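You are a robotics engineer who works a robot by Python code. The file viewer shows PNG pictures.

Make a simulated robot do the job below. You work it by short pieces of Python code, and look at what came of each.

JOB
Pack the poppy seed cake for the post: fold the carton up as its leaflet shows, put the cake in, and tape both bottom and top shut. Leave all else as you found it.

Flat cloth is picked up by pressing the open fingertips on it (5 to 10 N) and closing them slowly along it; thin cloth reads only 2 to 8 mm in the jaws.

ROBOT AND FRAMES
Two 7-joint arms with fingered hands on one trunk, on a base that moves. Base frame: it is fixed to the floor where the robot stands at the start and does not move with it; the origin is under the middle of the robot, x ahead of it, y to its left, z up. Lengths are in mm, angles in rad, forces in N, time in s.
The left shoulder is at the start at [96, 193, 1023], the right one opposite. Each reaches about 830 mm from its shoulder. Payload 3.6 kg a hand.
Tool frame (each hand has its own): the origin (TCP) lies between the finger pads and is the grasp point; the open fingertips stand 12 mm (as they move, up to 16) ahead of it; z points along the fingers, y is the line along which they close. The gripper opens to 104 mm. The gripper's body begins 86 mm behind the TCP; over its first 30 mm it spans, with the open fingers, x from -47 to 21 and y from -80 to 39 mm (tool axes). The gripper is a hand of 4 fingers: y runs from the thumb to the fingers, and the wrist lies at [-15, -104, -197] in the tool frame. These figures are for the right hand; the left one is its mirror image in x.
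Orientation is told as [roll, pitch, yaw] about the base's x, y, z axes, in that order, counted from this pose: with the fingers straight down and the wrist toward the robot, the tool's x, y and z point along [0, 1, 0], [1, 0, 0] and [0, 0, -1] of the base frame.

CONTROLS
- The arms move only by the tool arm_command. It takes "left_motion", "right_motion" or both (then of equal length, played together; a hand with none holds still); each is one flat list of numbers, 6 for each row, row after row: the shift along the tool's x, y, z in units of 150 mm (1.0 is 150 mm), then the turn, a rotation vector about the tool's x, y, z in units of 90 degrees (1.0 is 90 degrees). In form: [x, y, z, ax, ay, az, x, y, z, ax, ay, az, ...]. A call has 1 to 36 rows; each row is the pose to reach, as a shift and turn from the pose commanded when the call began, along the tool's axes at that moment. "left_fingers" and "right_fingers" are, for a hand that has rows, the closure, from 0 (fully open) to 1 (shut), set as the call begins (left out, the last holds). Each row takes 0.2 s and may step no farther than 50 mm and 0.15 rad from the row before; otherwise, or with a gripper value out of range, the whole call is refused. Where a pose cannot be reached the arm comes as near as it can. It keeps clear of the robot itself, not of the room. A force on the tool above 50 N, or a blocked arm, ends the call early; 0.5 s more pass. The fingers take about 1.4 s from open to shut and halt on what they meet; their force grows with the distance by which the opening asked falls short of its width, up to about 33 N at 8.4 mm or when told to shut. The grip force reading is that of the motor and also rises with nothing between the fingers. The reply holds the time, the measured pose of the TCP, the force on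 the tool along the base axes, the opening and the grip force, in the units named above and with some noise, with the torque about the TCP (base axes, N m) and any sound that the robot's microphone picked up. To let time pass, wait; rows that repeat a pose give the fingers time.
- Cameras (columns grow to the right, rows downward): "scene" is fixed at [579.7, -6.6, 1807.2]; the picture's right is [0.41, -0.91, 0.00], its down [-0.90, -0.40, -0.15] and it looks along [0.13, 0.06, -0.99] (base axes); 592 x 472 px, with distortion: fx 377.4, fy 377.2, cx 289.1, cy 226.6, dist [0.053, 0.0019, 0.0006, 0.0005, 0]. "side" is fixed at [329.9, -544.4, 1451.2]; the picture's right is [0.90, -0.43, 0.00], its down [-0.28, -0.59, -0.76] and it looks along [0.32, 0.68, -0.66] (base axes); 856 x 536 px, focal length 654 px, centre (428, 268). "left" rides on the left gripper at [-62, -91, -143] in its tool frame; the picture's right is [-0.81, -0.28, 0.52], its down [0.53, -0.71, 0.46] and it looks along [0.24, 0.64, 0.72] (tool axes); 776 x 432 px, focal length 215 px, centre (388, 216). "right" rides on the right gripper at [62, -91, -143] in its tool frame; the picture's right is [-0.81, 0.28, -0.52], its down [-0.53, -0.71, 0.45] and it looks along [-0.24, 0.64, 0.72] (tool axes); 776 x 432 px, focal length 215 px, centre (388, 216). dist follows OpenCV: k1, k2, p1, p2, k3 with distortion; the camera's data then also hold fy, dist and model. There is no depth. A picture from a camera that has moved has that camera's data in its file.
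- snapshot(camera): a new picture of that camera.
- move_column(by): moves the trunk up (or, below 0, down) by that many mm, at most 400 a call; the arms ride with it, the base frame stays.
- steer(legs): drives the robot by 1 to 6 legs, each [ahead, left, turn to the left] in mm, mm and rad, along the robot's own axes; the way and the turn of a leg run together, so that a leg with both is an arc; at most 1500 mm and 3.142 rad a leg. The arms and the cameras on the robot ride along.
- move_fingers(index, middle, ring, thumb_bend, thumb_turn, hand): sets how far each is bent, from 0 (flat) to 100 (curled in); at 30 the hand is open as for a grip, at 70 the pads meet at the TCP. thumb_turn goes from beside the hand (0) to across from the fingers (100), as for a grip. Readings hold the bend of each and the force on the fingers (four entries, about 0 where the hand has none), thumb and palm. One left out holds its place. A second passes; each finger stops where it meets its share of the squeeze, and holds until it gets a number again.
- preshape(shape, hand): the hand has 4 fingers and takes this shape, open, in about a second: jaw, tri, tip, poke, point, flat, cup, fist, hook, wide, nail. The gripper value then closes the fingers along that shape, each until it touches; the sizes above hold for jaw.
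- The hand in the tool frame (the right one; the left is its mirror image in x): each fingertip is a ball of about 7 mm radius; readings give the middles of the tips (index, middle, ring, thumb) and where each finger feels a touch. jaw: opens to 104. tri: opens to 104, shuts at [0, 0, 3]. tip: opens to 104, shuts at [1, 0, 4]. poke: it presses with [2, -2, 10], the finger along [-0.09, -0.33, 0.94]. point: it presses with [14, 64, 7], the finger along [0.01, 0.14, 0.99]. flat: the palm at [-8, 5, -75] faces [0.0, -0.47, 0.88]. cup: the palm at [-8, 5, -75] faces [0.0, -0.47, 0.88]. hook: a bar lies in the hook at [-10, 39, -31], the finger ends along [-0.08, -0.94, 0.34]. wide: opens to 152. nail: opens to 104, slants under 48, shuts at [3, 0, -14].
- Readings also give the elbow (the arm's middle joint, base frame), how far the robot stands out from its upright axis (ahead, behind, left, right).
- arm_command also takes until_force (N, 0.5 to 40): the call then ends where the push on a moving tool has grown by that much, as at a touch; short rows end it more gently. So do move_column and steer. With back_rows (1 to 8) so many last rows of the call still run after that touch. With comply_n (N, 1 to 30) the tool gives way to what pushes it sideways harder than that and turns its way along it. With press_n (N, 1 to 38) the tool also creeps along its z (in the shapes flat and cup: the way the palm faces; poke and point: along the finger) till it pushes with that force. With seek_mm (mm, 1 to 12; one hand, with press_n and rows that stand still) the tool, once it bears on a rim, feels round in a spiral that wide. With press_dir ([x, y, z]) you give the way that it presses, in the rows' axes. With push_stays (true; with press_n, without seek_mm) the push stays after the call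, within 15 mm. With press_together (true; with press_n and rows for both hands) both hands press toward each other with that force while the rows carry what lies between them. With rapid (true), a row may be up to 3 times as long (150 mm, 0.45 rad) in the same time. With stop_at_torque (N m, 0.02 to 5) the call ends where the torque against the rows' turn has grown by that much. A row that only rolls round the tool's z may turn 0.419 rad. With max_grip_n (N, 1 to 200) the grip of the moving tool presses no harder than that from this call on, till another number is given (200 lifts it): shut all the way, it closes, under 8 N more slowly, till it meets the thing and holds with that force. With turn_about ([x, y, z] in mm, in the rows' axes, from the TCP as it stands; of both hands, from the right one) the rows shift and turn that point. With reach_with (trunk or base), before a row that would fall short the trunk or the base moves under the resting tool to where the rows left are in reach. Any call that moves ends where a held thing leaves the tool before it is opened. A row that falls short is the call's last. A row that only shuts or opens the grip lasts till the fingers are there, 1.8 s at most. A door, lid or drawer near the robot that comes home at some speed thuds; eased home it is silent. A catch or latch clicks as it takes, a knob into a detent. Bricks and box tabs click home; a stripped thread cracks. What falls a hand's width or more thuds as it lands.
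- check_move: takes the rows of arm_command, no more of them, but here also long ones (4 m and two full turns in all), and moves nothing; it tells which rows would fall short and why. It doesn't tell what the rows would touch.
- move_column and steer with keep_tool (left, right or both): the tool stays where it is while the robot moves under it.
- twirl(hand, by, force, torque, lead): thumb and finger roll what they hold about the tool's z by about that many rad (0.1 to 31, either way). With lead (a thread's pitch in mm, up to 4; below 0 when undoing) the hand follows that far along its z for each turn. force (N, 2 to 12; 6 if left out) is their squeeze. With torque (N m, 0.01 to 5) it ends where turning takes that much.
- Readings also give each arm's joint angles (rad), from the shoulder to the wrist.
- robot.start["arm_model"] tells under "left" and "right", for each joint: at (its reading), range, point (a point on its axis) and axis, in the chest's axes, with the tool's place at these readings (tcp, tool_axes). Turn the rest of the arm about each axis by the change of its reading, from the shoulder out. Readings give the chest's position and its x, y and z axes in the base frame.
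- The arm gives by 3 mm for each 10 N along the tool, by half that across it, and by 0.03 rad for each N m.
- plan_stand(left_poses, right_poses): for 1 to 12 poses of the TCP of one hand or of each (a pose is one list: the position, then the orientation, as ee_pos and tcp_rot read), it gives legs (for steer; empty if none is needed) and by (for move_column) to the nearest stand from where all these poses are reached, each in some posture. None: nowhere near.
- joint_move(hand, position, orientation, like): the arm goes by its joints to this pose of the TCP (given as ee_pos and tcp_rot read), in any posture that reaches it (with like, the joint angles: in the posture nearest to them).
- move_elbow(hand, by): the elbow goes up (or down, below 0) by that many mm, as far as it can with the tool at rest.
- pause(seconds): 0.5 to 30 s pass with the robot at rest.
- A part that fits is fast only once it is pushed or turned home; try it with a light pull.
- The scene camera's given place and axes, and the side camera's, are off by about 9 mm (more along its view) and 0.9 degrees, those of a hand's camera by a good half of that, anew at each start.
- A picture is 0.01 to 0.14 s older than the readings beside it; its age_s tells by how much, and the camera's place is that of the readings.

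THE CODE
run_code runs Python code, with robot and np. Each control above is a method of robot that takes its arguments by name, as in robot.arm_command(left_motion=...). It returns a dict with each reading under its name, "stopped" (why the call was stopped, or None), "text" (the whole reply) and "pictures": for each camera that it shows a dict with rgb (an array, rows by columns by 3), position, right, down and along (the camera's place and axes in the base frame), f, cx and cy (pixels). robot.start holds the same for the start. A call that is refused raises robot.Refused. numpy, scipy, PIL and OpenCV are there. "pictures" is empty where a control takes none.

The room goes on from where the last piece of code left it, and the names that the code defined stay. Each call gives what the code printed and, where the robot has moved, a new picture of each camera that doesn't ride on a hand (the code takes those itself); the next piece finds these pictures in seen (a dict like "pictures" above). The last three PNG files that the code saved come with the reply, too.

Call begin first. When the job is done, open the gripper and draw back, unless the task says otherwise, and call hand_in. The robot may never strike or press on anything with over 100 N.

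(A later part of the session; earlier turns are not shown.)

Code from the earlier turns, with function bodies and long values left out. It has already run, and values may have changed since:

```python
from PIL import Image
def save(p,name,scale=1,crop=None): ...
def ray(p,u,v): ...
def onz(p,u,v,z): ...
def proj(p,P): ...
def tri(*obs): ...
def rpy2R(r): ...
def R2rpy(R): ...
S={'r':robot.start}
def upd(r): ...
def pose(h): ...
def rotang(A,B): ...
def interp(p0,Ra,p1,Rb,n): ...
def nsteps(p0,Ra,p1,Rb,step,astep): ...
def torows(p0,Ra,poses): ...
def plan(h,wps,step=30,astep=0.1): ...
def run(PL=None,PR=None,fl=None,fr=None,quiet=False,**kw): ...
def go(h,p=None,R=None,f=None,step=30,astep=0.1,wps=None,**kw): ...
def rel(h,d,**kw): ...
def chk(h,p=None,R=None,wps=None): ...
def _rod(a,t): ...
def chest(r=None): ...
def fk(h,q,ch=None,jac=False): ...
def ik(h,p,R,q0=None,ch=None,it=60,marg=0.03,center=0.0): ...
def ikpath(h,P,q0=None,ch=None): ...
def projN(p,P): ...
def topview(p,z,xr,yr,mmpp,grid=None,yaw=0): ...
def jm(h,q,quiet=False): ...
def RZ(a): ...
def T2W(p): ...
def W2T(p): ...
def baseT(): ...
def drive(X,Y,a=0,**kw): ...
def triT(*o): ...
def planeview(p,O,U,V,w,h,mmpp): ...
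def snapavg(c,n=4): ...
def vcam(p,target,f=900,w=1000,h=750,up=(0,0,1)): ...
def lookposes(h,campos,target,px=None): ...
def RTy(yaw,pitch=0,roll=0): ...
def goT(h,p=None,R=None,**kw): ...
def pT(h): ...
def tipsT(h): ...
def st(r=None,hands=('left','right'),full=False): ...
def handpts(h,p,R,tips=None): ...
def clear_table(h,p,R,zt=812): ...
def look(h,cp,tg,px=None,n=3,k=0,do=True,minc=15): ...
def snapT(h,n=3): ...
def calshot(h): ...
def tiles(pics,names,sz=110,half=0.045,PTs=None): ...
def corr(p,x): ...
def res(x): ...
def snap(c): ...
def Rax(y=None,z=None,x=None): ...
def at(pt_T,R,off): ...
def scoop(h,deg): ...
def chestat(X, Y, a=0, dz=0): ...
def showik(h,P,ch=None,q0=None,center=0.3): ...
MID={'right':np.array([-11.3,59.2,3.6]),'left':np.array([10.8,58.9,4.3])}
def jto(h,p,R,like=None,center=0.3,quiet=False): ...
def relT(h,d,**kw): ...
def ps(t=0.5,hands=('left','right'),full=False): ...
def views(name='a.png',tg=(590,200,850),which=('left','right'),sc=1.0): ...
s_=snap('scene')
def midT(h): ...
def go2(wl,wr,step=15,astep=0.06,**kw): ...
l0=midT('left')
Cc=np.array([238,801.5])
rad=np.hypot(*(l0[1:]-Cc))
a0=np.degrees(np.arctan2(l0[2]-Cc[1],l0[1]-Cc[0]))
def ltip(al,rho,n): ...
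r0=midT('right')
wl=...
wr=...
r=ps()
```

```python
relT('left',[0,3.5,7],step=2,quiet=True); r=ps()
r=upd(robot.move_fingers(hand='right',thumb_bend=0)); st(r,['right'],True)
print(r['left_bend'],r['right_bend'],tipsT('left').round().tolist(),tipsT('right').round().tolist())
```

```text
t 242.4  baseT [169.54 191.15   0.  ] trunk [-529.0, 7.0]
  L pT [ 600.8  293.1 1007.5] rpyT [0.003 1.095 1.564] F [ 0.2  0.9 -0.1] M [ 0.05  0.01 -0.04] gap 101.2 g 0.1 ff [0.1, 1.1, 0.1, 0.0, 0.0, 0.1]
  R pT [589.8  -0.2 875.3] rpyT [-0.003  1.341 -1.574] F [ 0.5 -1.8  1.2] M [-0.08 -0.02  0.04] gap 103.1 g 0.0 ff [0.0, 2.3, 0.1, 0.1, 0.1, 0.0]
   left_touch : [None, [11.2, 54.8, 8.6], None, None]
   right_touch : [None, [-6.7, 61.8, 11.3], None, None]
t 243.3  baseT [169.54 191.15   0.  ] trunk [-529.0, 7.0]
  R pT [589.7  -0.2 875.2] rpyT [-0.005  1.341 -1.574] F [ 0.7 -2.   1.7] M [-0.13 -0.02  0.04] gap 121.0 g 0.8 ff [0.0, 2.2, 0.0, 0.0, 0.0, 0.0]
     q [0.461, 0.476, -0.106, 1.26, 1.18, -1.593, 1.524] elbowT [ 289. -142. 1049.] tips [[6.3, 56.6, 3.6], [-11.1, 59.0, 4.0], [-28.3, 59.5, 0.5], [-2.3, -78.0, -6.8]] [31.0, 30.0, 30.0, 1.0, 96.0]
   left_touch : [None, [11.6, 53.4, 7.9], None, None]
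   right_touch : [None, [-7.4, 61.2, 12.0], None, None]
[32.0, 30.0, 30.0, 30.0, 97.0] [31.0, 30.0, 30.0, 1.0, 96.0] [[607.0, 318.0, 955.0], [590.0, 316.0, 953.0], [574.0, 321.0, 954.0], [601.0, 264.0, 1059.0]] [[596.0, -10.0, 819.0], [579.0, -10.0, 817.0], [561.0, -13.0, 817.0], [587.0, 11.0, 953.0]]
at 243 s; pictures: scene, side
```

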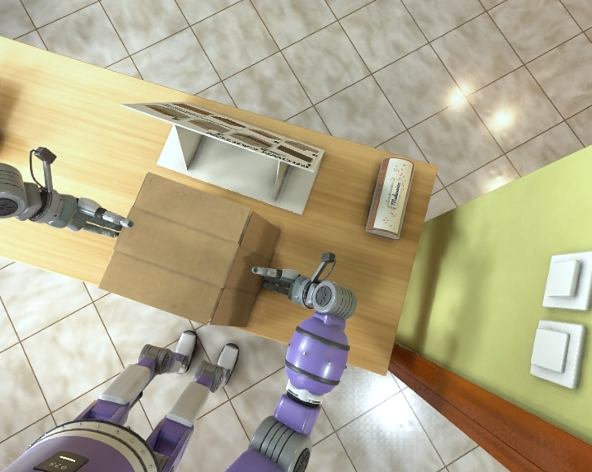

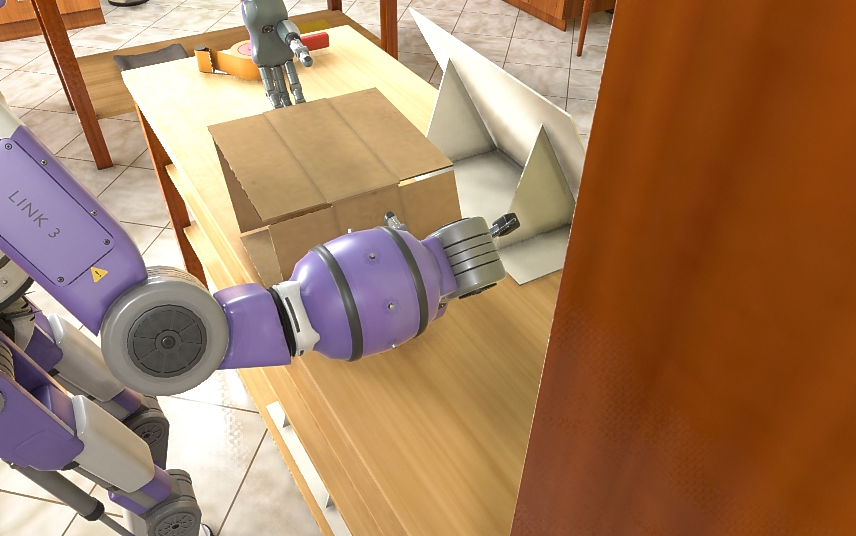

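```python
def both(name='a.png',sc_crop=(70,150,330,350),sd_crop=(170,50,520,350),k1=3.5,k2=2.33):
    global s_,d_,K_
    s_=snapavg('scene',2); d_=snapavg('side',2)
    A=np.array(Image.fromarray(s_['rgb'][sc_crop[1]:sc_crop[3],sc_crop[0]:sc_crop[2]]).resize((int((sc_crop[2]-sc_crop[0])*k1),int((sc_crop[3]-sc_crop[1])*k1)),Image.LANCZOS))
    B=np.array(Image.fromarray(d_['rgb'][sd_crop[1]:sd_crop[3],sd_crop[0]:sd_crop[2]]).resize((int((sd_crop[2]-sd_crop[0])*k2),int((sd_crop[3]-sd_crop[1])*k2)),Image.LANCZOS))
    H_=max(A.shape[0],B.shape[0]); O=np.zeros((H_,A.shape[1]+B.shape[1],3),np.uint8); O[:A.shape[0],:A.shape[1]]=A; O[:B.shape[0],A.shape[1]:]=B
    K_=(sc_crop,sd_crop,k1,k2,A.shape[1]); save(O,name)
def bo(x,y):
    sc,sd,k1,k2,w=K_
    return (s_,sc[0]+(x+.5)/k1-.5,sc[1]+(y+.5)/k1-.5) if x<w else (d_,sd[0]+(x-w+.5)/k2-.5,sd[1]+(y+.5)/k2-.5)
def bt(a,b): return triT(bo(*a),bo(*b))
def bz(a,z): p,u,v=bo(*a); return W2T(onz(p,u,v,z)).round(1)
both(); views('b.png')
print(triT((s_,148,173),(d_,376,88)),triT((s_,99,288),(d_,208,126)),triT((s_,249,209),(d_,453,163)),triT((s_,208,322),(d_,264,221)))
```

```text
(array([726.2, 301.9, 973.4]), [1.5, 1.5]) (array([455.6, 312.4, 974.7]), [0.2, 0.2]) (array([714.7,  60.7, 965. ]), [1.6, 1.6]) (array([448.3,  72.2, 959.5]), [3.2, 3.2])
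at 243 s; pictures: a.png, b.png
```

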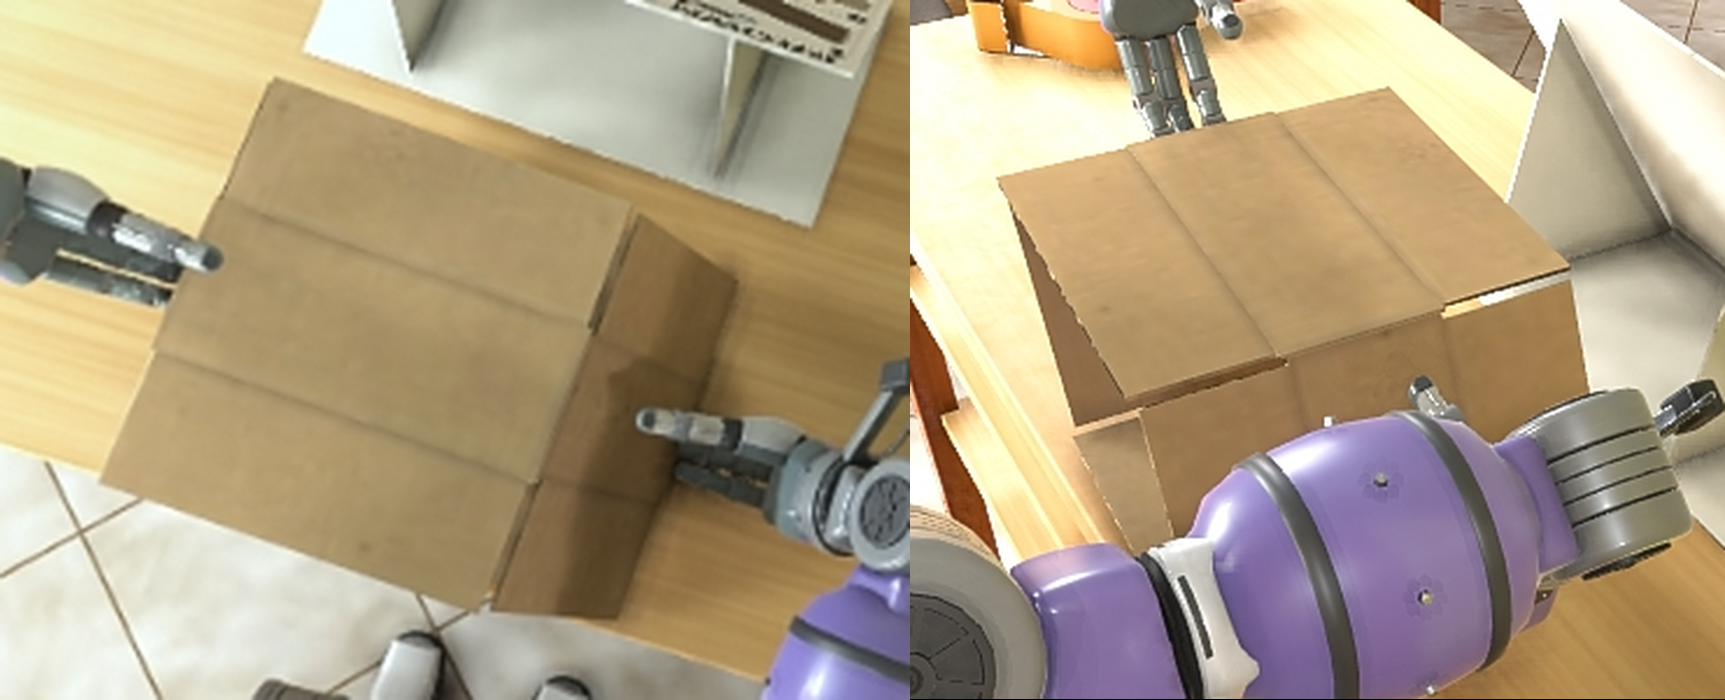

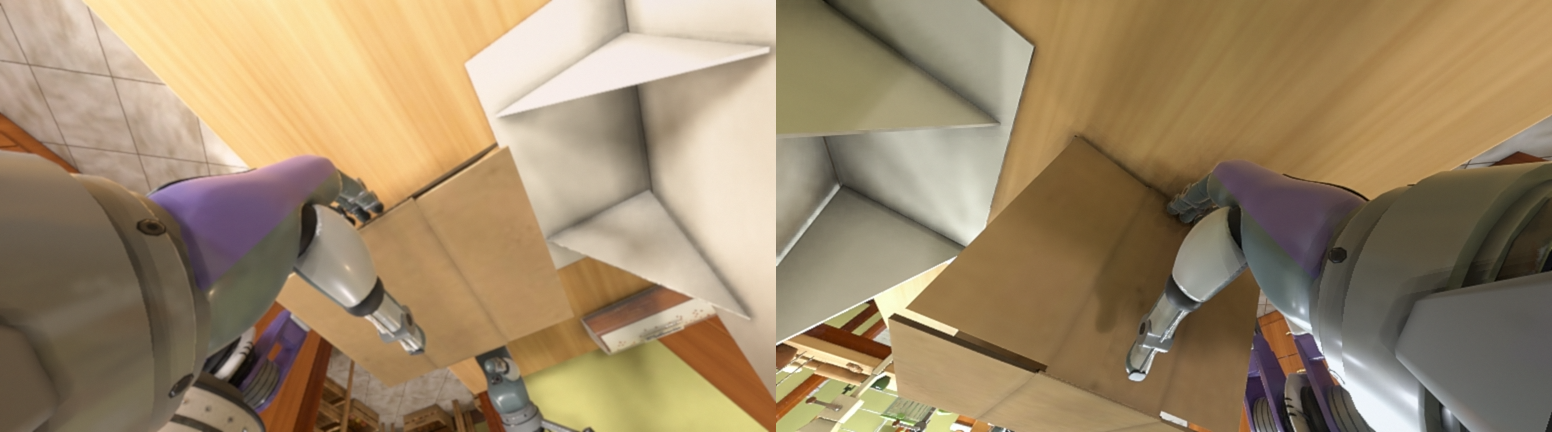

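```python
r=upd(robot.move_fingers(hand='left',thumb_bend=62)); st(r,['left'],True)
Cc=np.array([240.5,801.5])
wl=[at(ltip(al,rho,-8.5),scoop('left',d),MID['left']) for al,rho,d in ((70,152,67),(77,138,75),(83,120,86),(88,104,97))]
wr=[at([579,y,z],scoop('right',d),MID['right']) for y,z,d in ((-11,818,79),(-12.5,820,82),(-14,822,85),(-15.5,824,88))]
go2(wl,wr,step=8,astep=0.04,quiet=True); r=ps()
print(r['left_bend'],r['right_bend'],tipsT('left').round().tolist(),tipsT('right').round().tolist())
both(); views('b.png')
```

```text
t 244.4  baseT [169.54 191.15   0.  ] trunk [-529.0, 7.0]
  L pT [ 600.8  293.  1007.3] rpyT [0.003 1.095 1.564] F [ 0.3  1.  -0.1] M [ 0.07  0.02 -0.02] gap 62.6 g 0.6 ff [0.1, 1.0, 0.0, 0.1, 0.0, 0.0]
     q [1.023, 0.831, -0.984, 1.751, 1.463, -1.37, 2.306] elbowT [ 362.  601. 1174.] tips [[-6.1, 57.8, 3.6], [11.8, 58.2, 4.6], [27.5, 59.8, -0.2], [-6.5, -18.6, 2.8]] [32.0, 30.0, 30.0, 52.0, 98.0]
   left_touch : [None, [12.0, 53.8, 8.2], None, None]
   right_touch : [None, [-6.1, 62.3, 11.6], None, None]
t 248.6  baseT [169.54 191.15   0.  ] trunk [-529.0, 7.0]
  L pT [602.  263.6 962.4] rpyT [ 3.137  1.454 -1.572] F [-0.2  1.9  1. ] M [ 0.1   0.02 -0.03] gap 62.6 g 1.1 ff [0.0, 2.1, 0.0, 0.0, 0.0, 0.0]
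  R pT [591.3 -19.1 883. ] rpyT [ 0.     1.534 -1.575] F [-0.3 -2.3 -1.2] M [-0.18  0.    0.  ] gap 120.6 g 1.0 ff [0.3, 2.2, 0.0, 0.0, 0.1, 0.0]
   left_touch : [None, [16.5, 58.1, 11.4], None, None]
   right_touch : [[6.8, 56.7, 9.9], [-7.5, 64.9, 11.3], None, None]
[32.0, 32.0, 30.0, 47.0, 98.0] [31.0, 29.0, 30.0, 1.0, 97.0] [[608.0, 253.0, 905.0], [590.0, 253.0, 908.0], [574.0, 257.0, 903.0], [609.0, 263.0, 981.0]] [[597.0, -19.0, 824.0], [579.0, -19.0, 821.0], [563.0, -21.0, 824.0], [588.0, -23.0, 960.0]]
at 249 s; pictures: scene, side, a.png, b.png
```

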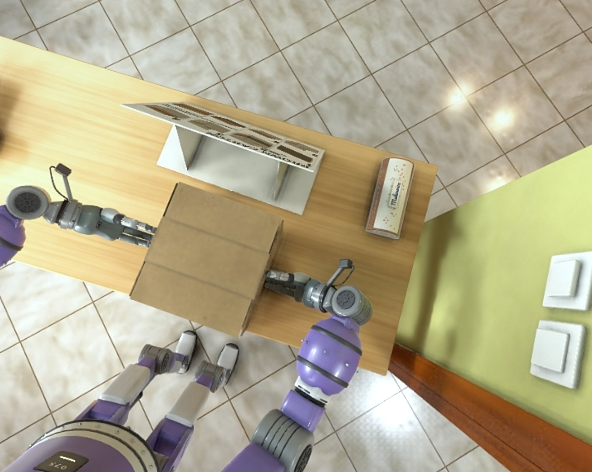

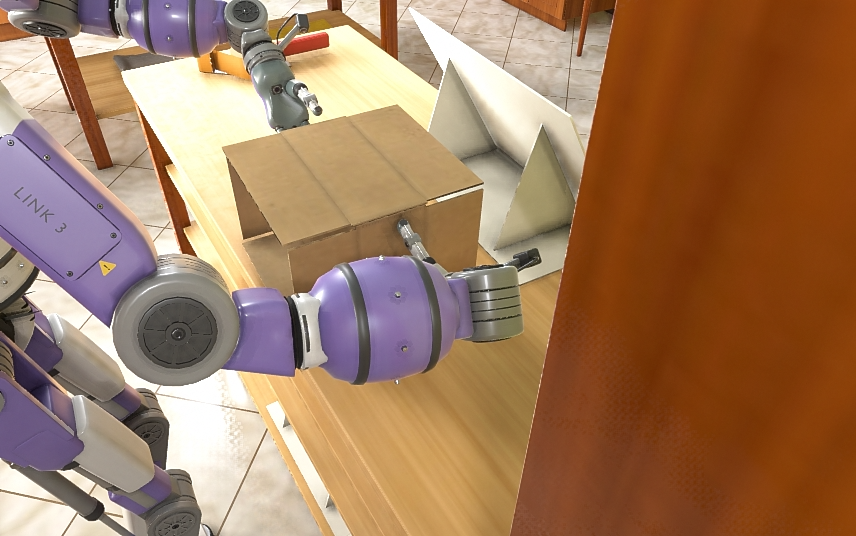

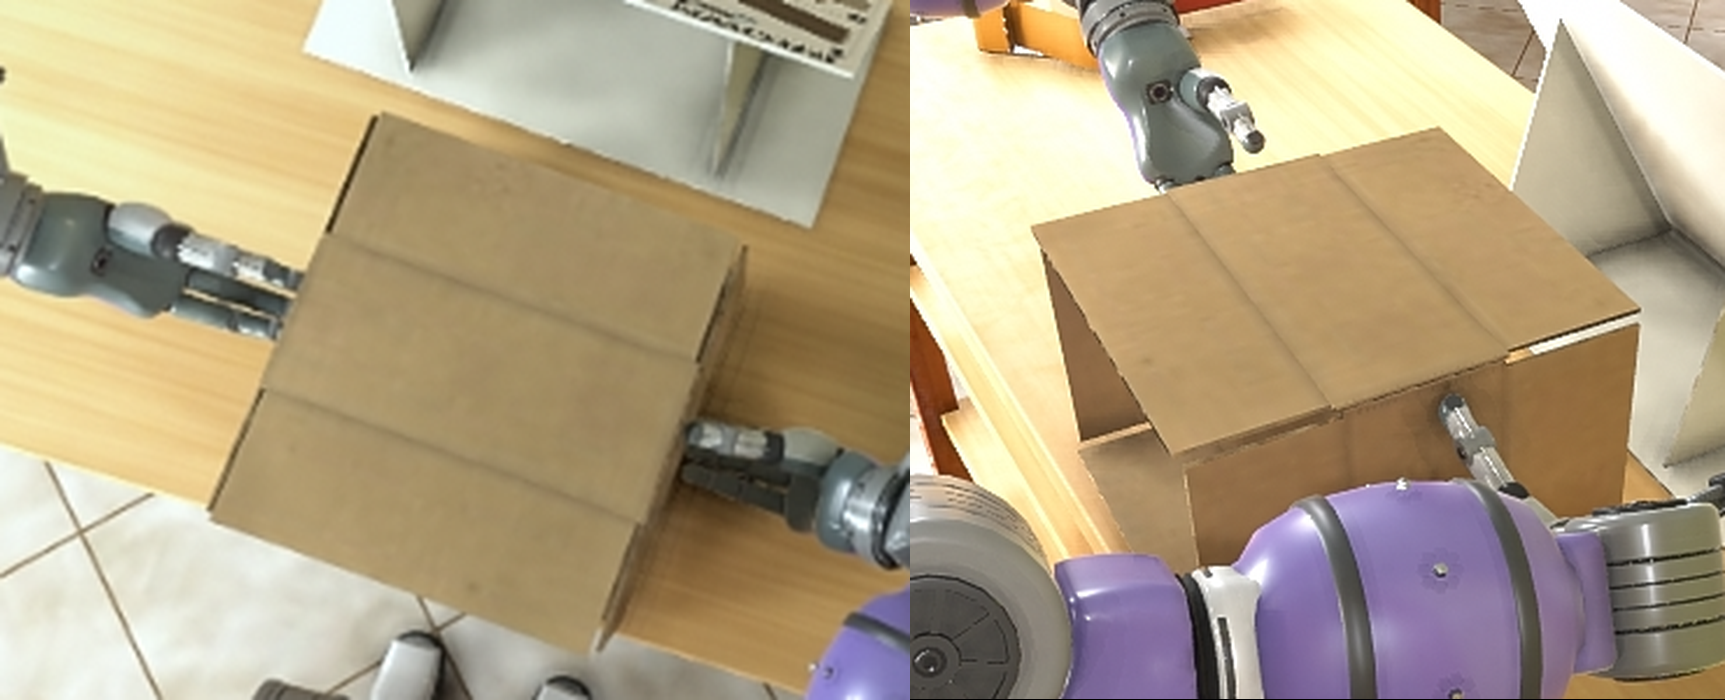

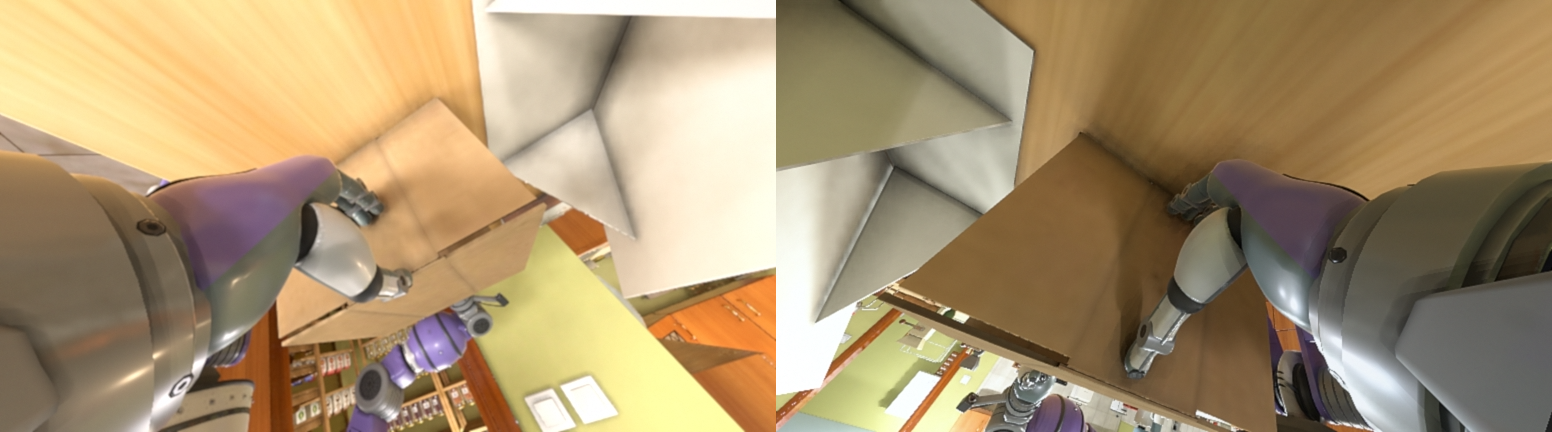

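```python
for i in range(4):
    relT('left',[0,9,0],step=3,quiet=True); r=upd(robot.pause(seconds=0.5))
    t=tipsT('left')[1]; print(t.round(), 'alpha',round(np.degrees(np.arctan2(t[2]-801.5,t[1]-8.5-240.5))),r['left_finger forces'],r['right_finger forces'],W2T(r['left_mean force']).round(1))
    if max(r['left_finger forces'])<0.25: break
both()
```

```text
[591. 263. 906.] alpha 83 [0.0, 1.3, 0.0, 0.0, 0.0, 0.1] [0.0, 0.8, 0.0, 0.0, 0.1, 0.0] [-0.2  1.3  0.1]
[592. 272. 905.] alpha 77 [0.0, 1.3, 0.0, 0.0, 0.0, 0.0] [0.0, 0.8, 0.0, 0.0, 0.0, 0.0] [-0.1  1.1 -0.4]
[591. 280. 904.] alpha 73 [0.0, 1.0, 0.0, 0.0, 0.0, 0.0] [0.1, 0.6, 0.0, 0.1, 0.0, 0.0] [ 0.2  1.  -0.5]
[591. 290. 905.] alpha 69 [0.1, 0.6, 0.0, 0.0, 0.0, 0.0] [0.0, 0.3, 0.0, 0.1, 0.0, 0.1] [ 0.1  0.6 -0.6]
at 255 s; pictures: scene, side, a.png
```

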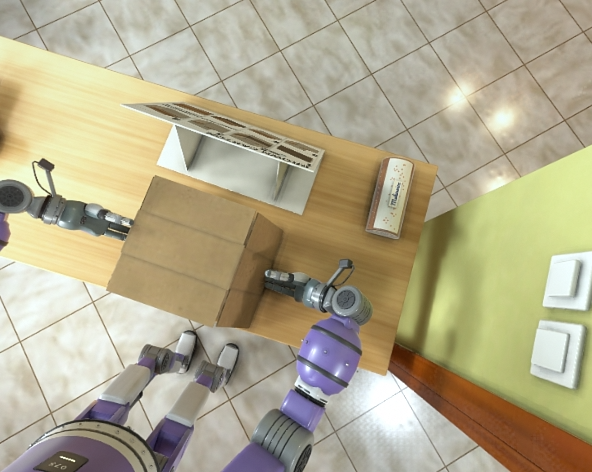

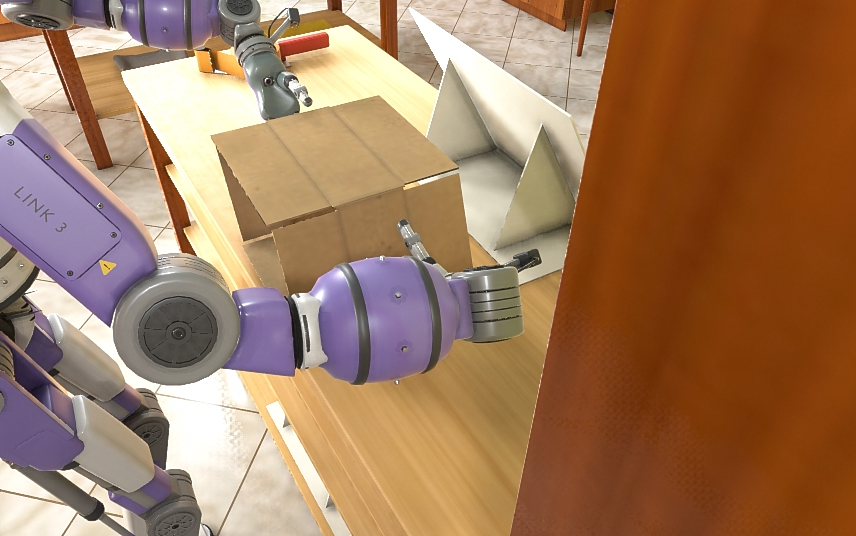

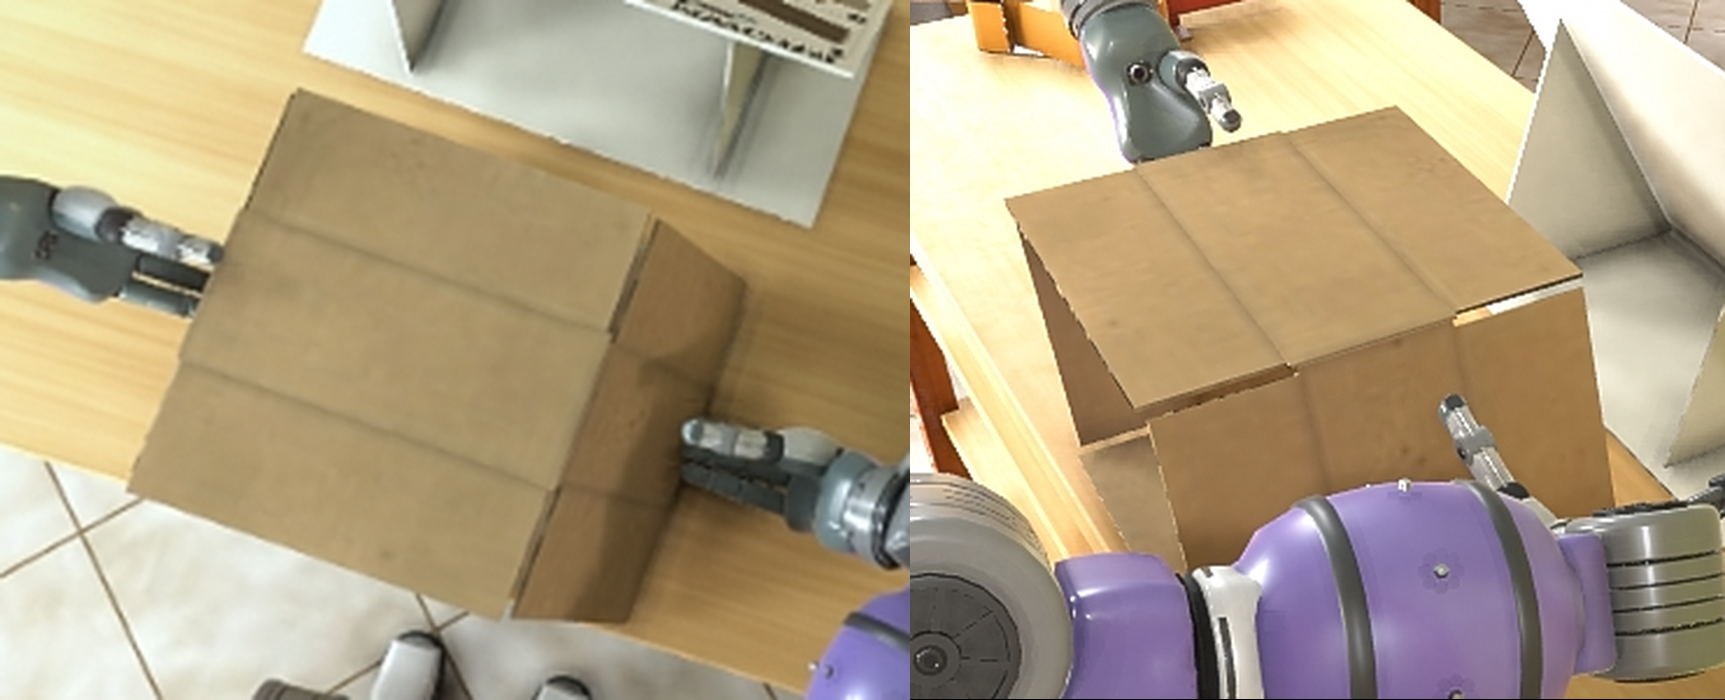

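```python
def fing(h,f,n=1,**kw):
    r=upd(robot.arm_command(**{h+'_motion':[0.]*(6*n),h+'_fingers':f},**kw)); return r
def ftip(h,i=1): return np.array(S['r'][h+'_fingertips'][i])
fing('right',0.0,4); fing('left',0.25,4)
print(S['r']['left_fingertips'],S['r']['right_fingertips'],S['r']['left_shape'])
ML=ftip('left'); print(tipsT('left').round(1))
go('left',wps=[at(ltip(al,rho,-8.5),scoop('left',d),ML) for al,rho,d in ((78,115,99),(86,100,99),(88,85,98),(88.5,68,96))],step=8,astep=0.04,quiet=True); r=ps()
print(r['left_bend'],r['right_bend'],tipsT('left').round().tolist(),tipsT('right').round().tolist())
both()
```

```text
[[-5.5, 45.4, 3.9], [11.2, 46.6, 3.8], [26.8, 46.6, -0.6], [0.1, -47.4, 3.9]] [[6.2, 56.5, 2.6], [-11.1, 59.5, 3.6], [-28.3, 59.5, 0.5], [0.3, -59.1, 1.8]] jaw
[[ 607.9  290.2  917.7]
 [ 591.2  290.1  916.5]
 [ 575.6  294.5  915.9]
 [ 602.2  301.2 1009.8]]
t 260.7  baseT [169.54 191.15   0.  ] trunk [-529.0, 7.0]
  L pT [602.6 262.9 916.2] rpyT [-3.141  1.471 -1.563] F [0.8 7.3 3.7] M [ 0.25 -0.01 -0.13] gap 81.7 g 0.0 ff [0.0, 7.6, 0.1, 0.0, 0.1, 0.0]
  R pT [591.1 -20.9 883.4] rpyT [-0.055  1.533 -1.628] F [-0.8 -6.7  1.6] M [-0.11  0.03  0.06] gap 98.0 g 0.0 ff [0.0, 4.2, 0.1, 0.0, 2.1, 0.0]
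   left_touch : [None, [16.0, 47.3, 10.7], None, None]
   right_touch : [None, [-7.0, 62.6, 12.2], None, [0.3, -60.4, 7.8]]
[40.0, 39.0, 40.0, 38.0, 99.0] [31.0, 30.0, 30.0, 34.0, 97.0] [[608.0, 254.0, 871.0], [592.0, 255.0, 868.0], [576.0, 259.0, 870.0], [603.0, 264.0, 963.0]] [[597.0, -20.0, 827.0], [580.0, -19.0, 824.0], [563.0, -23.0, 824.0], [591.0, -18.0, 943.0]]
at 261 s; pictures: scene, side, a.png
```

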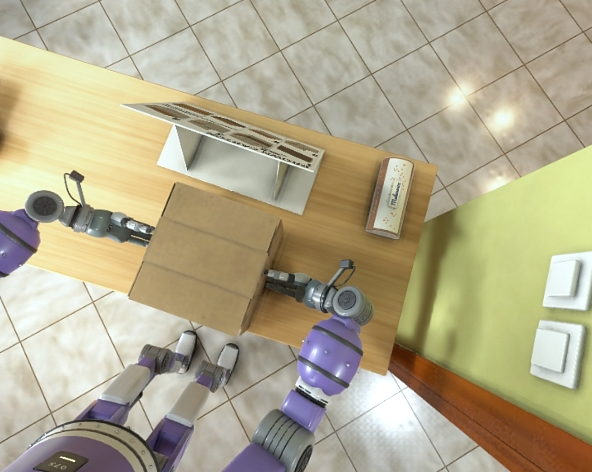

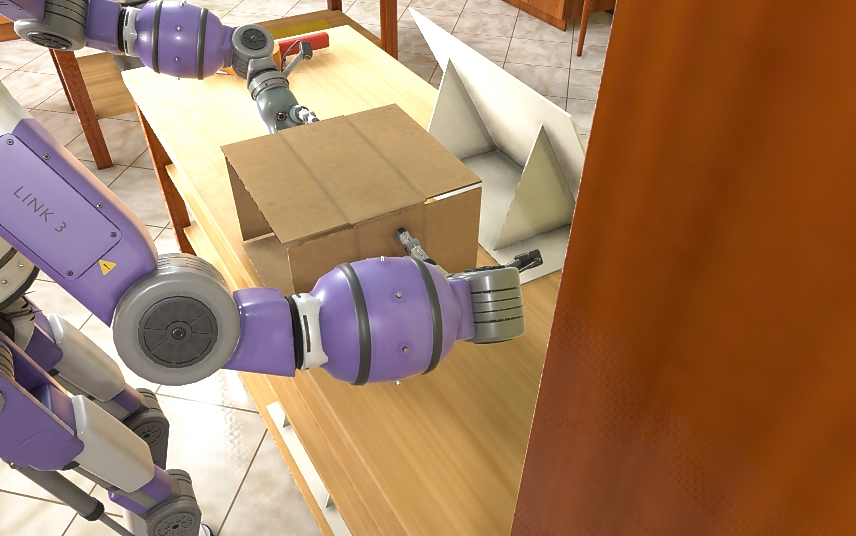

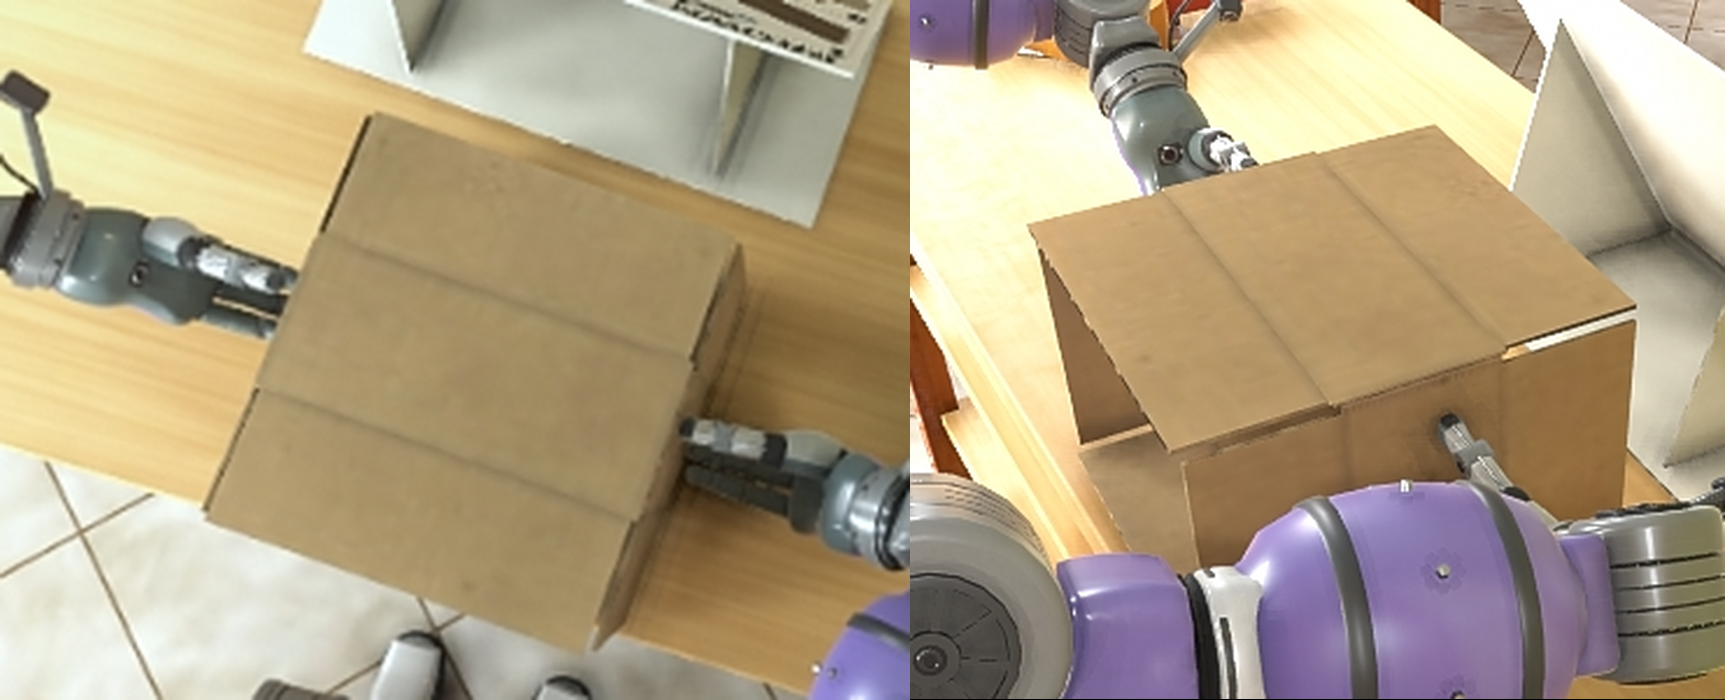

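```python
go('left',wps=[at([592,258,869],scoop('left',88),ML),at([592,257.5,848],scoop('left',88),ML)],step=4,astep=0.03,quiet=True); r=ps()
print(tipsT('left').round().tolist(),tipsT('right').round().tolist())
go('left',wps=[at([592,253,848],scoop('left',90),ML)],step=2,astep=0.03,quiet=True); r=ps()
print(tipsT('left').round().tolist(),tipsT('right').round().tolist())
```

```text
t 265.0  baseT [169.54 191.15   0.  ] trunk [-529.0, 7.0]
  L pT [603.7 256.9 894.6] rpyT [0.04  1.55  1.612] F [0.1 6.6 2.6] M [-0.18  0.04 -0.03] gap 79.7 g 0.1 ff [0.0, 2.0, 0.1, 0.1, 4.7, 0.0]
  R pT [590.5 -20.5 882.4] rpyT [-0.047  1.54  -1.623] F [-0.3 -5.8  0.9] M [0.2  0.09 0.  ] gap 93.9 g 0.1 ff [0.1, 1.5, 0.0, 0.0, 4.3, 0.0]
   left_touch : [None, [15.9, 46.8, 12.1], None, [2.2, -53.8, 9.9]]
   right_touch : [None, [-6.6, 62.3, 12.1], None, [4.2, -62.6, 8.8]]
[[609.0, 254.0, 849.0], [593.0, 254.0, 848.0], [577.0, 258.0, 848.0], [604.0, 253.0, 943.0]] [[597.0, -20.0, 826.0], [579.0, -18.0, 823.0], [562.0, -22.0, 823.0], [592.0, -18.0, 940.0]]
t 266.3  baseT [169.54 191.15   0.  ] trunk [-529.0, 7.0]
  L pT [602.4 257.4 892.9] rpyT [-0.133  1.563  1.441] F [0.5 6.9 0.2] M [-0.15  0.05 -0.01] gap 77.6 g 0.0 ff [0.1, 2.0, 0.1, 0.0, 4.6, 0.0]
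  R pT [590.8 -20.6 882.5] rpyT [-0.019  1.541 -1.593] F [-0.4 -5.8  0.8] M [0.15 0.02 0.02] gap 94.0 g 0.1 ff [0.0, 2.0, 0.0, 0.1, 4.1, 0.1]
   left_touch : [None, [15.3, 46.6, 12.5], None, [0.2, -49.5, 11.0]]
   right_touch : [None, [-7.4, 61.5, 11.7], None, [2.9, -62.4, 8.9]]
[[608.0, 254.0, 847.0], [592.0, 254.0, 846.0], [576.0, 258.0, 846.0], [603.0, 254.0, 937.0]] [[597.0, -20.0, 826.0], [580.0, -18.0, 823.0], [562.0, -22.0, 823.0], [591.0, -18.0, 940.0]]
at 266 s; pictures: scene, side
```

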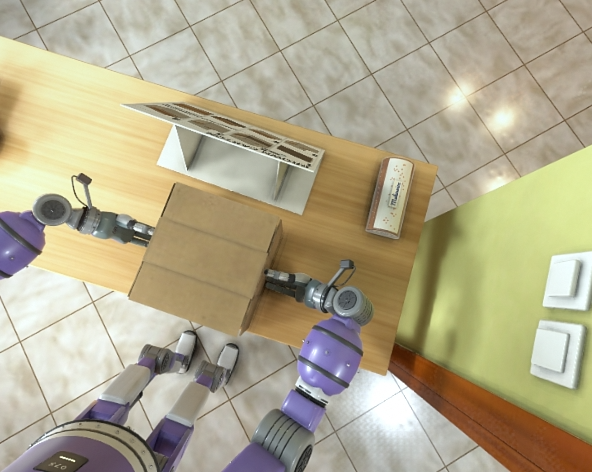

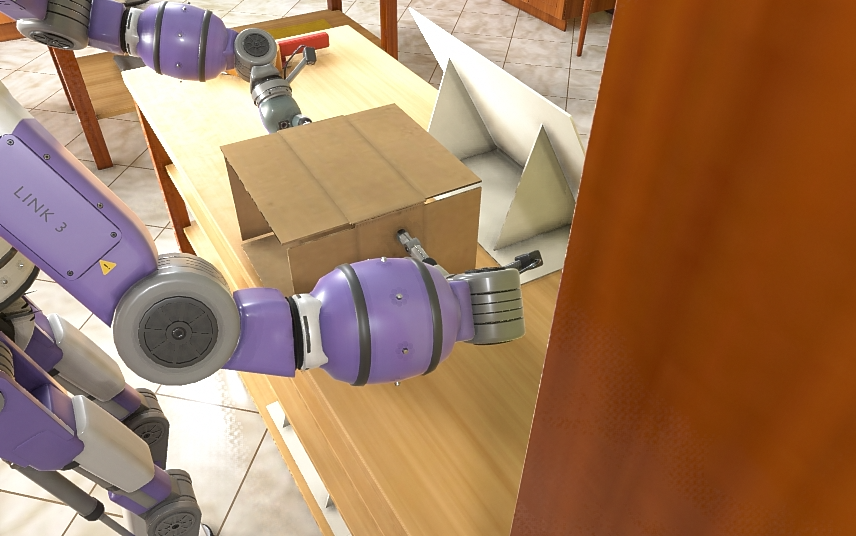

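```python
def arcmove(h,b0,b1,L=249.,step=8):
    p,R=pose(h); wps=[]
    for b in np.linspace(b0,b1,max(2,int(abs(b1-b0)/3)+1))[1:]:
        d=np.array([0,-L*(np.cos(np.radians(b))-np.cos(np.radians(b0))),L*(np.sin(np.radians(b))-np.sin(np.radians(b0)))])
        wps.append((p+T2W(d),R))
    return go(h,wps=wps,step=step,quiet=True)
arcmove('right',0,15); r=ps()
if 3<abs(W2T(r['left_mean force'])[1])<14:
    arcmove('right',15,27); r=ps()
both()
```

```text
t 271.4  baseT [169.54 191.15   0.  ] trunk [-529.0, 7.0]
  L pT [602.6 257.7 893.1] rpyT [-0.284  1.564  1.287] F [0.5 5.7 0.7] M [ 0.01  0.05 -0.03] gap 76.2 g 0.1 ff [0.1, 2.7, 0.1, 0.0, 2.2, 0.0]
  R pT [590.6 -10.7 947.6] rpyT [-0.065  1.537 -1.64 ] F [-0.  -5.4 -0.3] M [-0.02  0.05  0.  ] gap 93.1 g 0.1 ff [0.1, 2.9, 0.0, 0.0, 1.9, 0.0]
   left_touch : [None, [15.2, 45.2, 11.2], None, [-1.4, -52.0, 11.3]]
   right_touch : [None, [-7.1, 61.2, 12.1], None, [3.7, -62.0, 7.7]]
t 274.1  baseT [169.54 191.15   0.  ] trunk [-529.0, 7.0]
  L pT [602.4 256.9 893.1] rpyT [-0.285  1.565  1.29 ] F [ 0.3  3.8 -0.9] M [-0.06  0.05 -0.04] gap 79.7 g 0.1 ff [0.0, 0.7, 0.1, 0.1, 2.8, 0.0]
  R pT [591.5   8.2 995.3] rpyT [-0.025  1.538 -1.601] F [-0.3 -4.2  0.4] M [-0.03 -0.01  0.05] gap 93.3 g 0.1 ff [0.0, 1.9, 0.1, 0.0, 1.7, 0.0]
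   left_touch : [None, [14.6, 45.7, 12.1], None, [-1.3, -52.1, 10.8]]
   right_touch : [None, [-5.9, 61.6, 11.5], None, [3.7, -61.5, 8.6]]
at 275 s; pictures: scene, side, a.png
```

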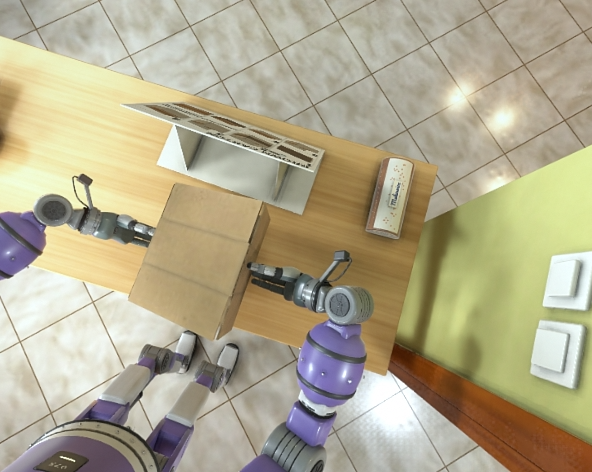

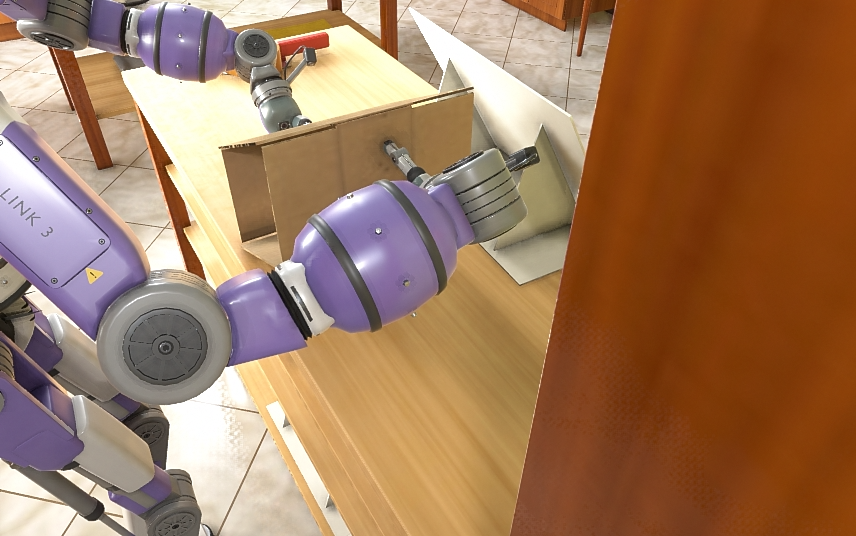

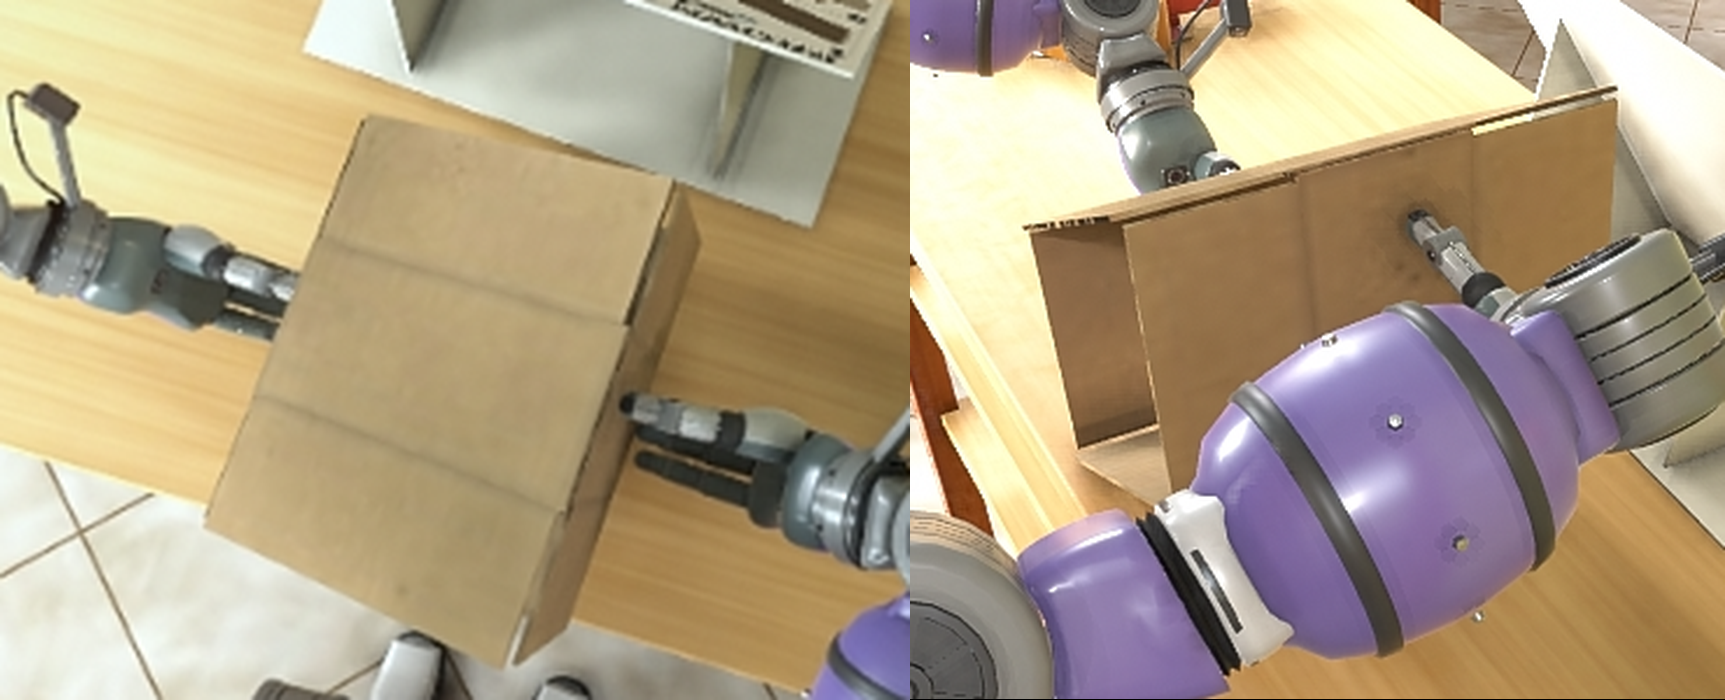

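```python
relT('right',[0,0.8,0],quiet=True)
arcmove('right',27,33); r=ps(1.0)
arcmove('right',33,15); r=ps()
arcmove('right',15,1); r=ps()
both()
```

```text
t 279.6  baseT [169.54 191.15   0.  ] trunk [-529.0, 7.0]
  L pT [602.3 256.7 893.6] rpyT [-0.447  1.564  1.126] F [ 0.1  3.8 -0.2] M [ 0.08  0.   -0.06] gap 76.6 g 0.1 ff [0.0, 3.0, 0.1, 0.0, 0.7, 0.1]
  R pT [ 590.    22.1 1017.2] rpyT [-0.068  1.535 -1.642] F [-0.4 -4.   1.1] M [-0.15 -0.01 -0.03] gap 92.7 g 0.1 ff [0.1, 3.2, 0.0, 0.0, 0.4, 0.1]
   left_touch : [None, [14.9, 46.2, 12.1], None, [-0.1, -51.9, 11.4]]
   right_touch : [None, [-6.1, 60.7, 12.8], None, [2.5, -59.1, 8.8]]
t 283.1  baseT [169.54 191.15   0.  ] trunk [-529.0, 7.0]
  L pT [603.4 257.9 894.2] rpyT [-0.274  1.559  1.301] F [-0.3  6.2  0.1] M [-0.03  0.01 -0.02] gap 78.1 g 0.2 ff [0.1, 2.9, 0.0, 0.1, 3.0, 0.0]
  R pT [592.4 -10.1 946.4] rpyT [-0.045  1.539 -1.62 ] F [ 0.  -5.3  0.9] M [ 0.12  0.05 -0.03] gap 92.0 g 0.0 ff [0.1, 2.0, 0.1, 0.1, 3.4, 0.0]
   left_touch : [None, [15.0, 47.0, 11.9], None, [-3.0, -53.5, 10.9]]
   right_touch : [None, [-6.5, 61.9, 12.0], None, [3.6, -62.5, 7.9]]
t 285.7  baseT [169.54 191.15   0.  ] trunk [-529.0, 7.0]
  L pT [603.  257.6 893. ] rpyT [-0.276  1.563  1.3  ] F [ 0.   6.8 -0.2] M [-0.03 -0.04 -0.01] gap 78.8 g 0.1 ff [0.0, 3.3, 0.0, 0.0, 3.9, 0.0]
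  R pT [592.  -20.3 887.5] rpyT [-0.04   1.544 -1.615] F [-0.2 -7.  -0.3] M [ 0.12  0.02 -0.01] gap 92.4 g 0.1 ff [0.1, 2.3, 0.0, 0.1, 4.9, 0.1]
   left_touch : [None, [15.3, 45.9, 12.1], None, [-1.8, -52.1, 10.8]]
   right_touch : [None, [-7.0, 62.2, 11.7], None, [4.2, -61.9, 7.8]]
at 286 s; pictures: scene, side, a.png
```

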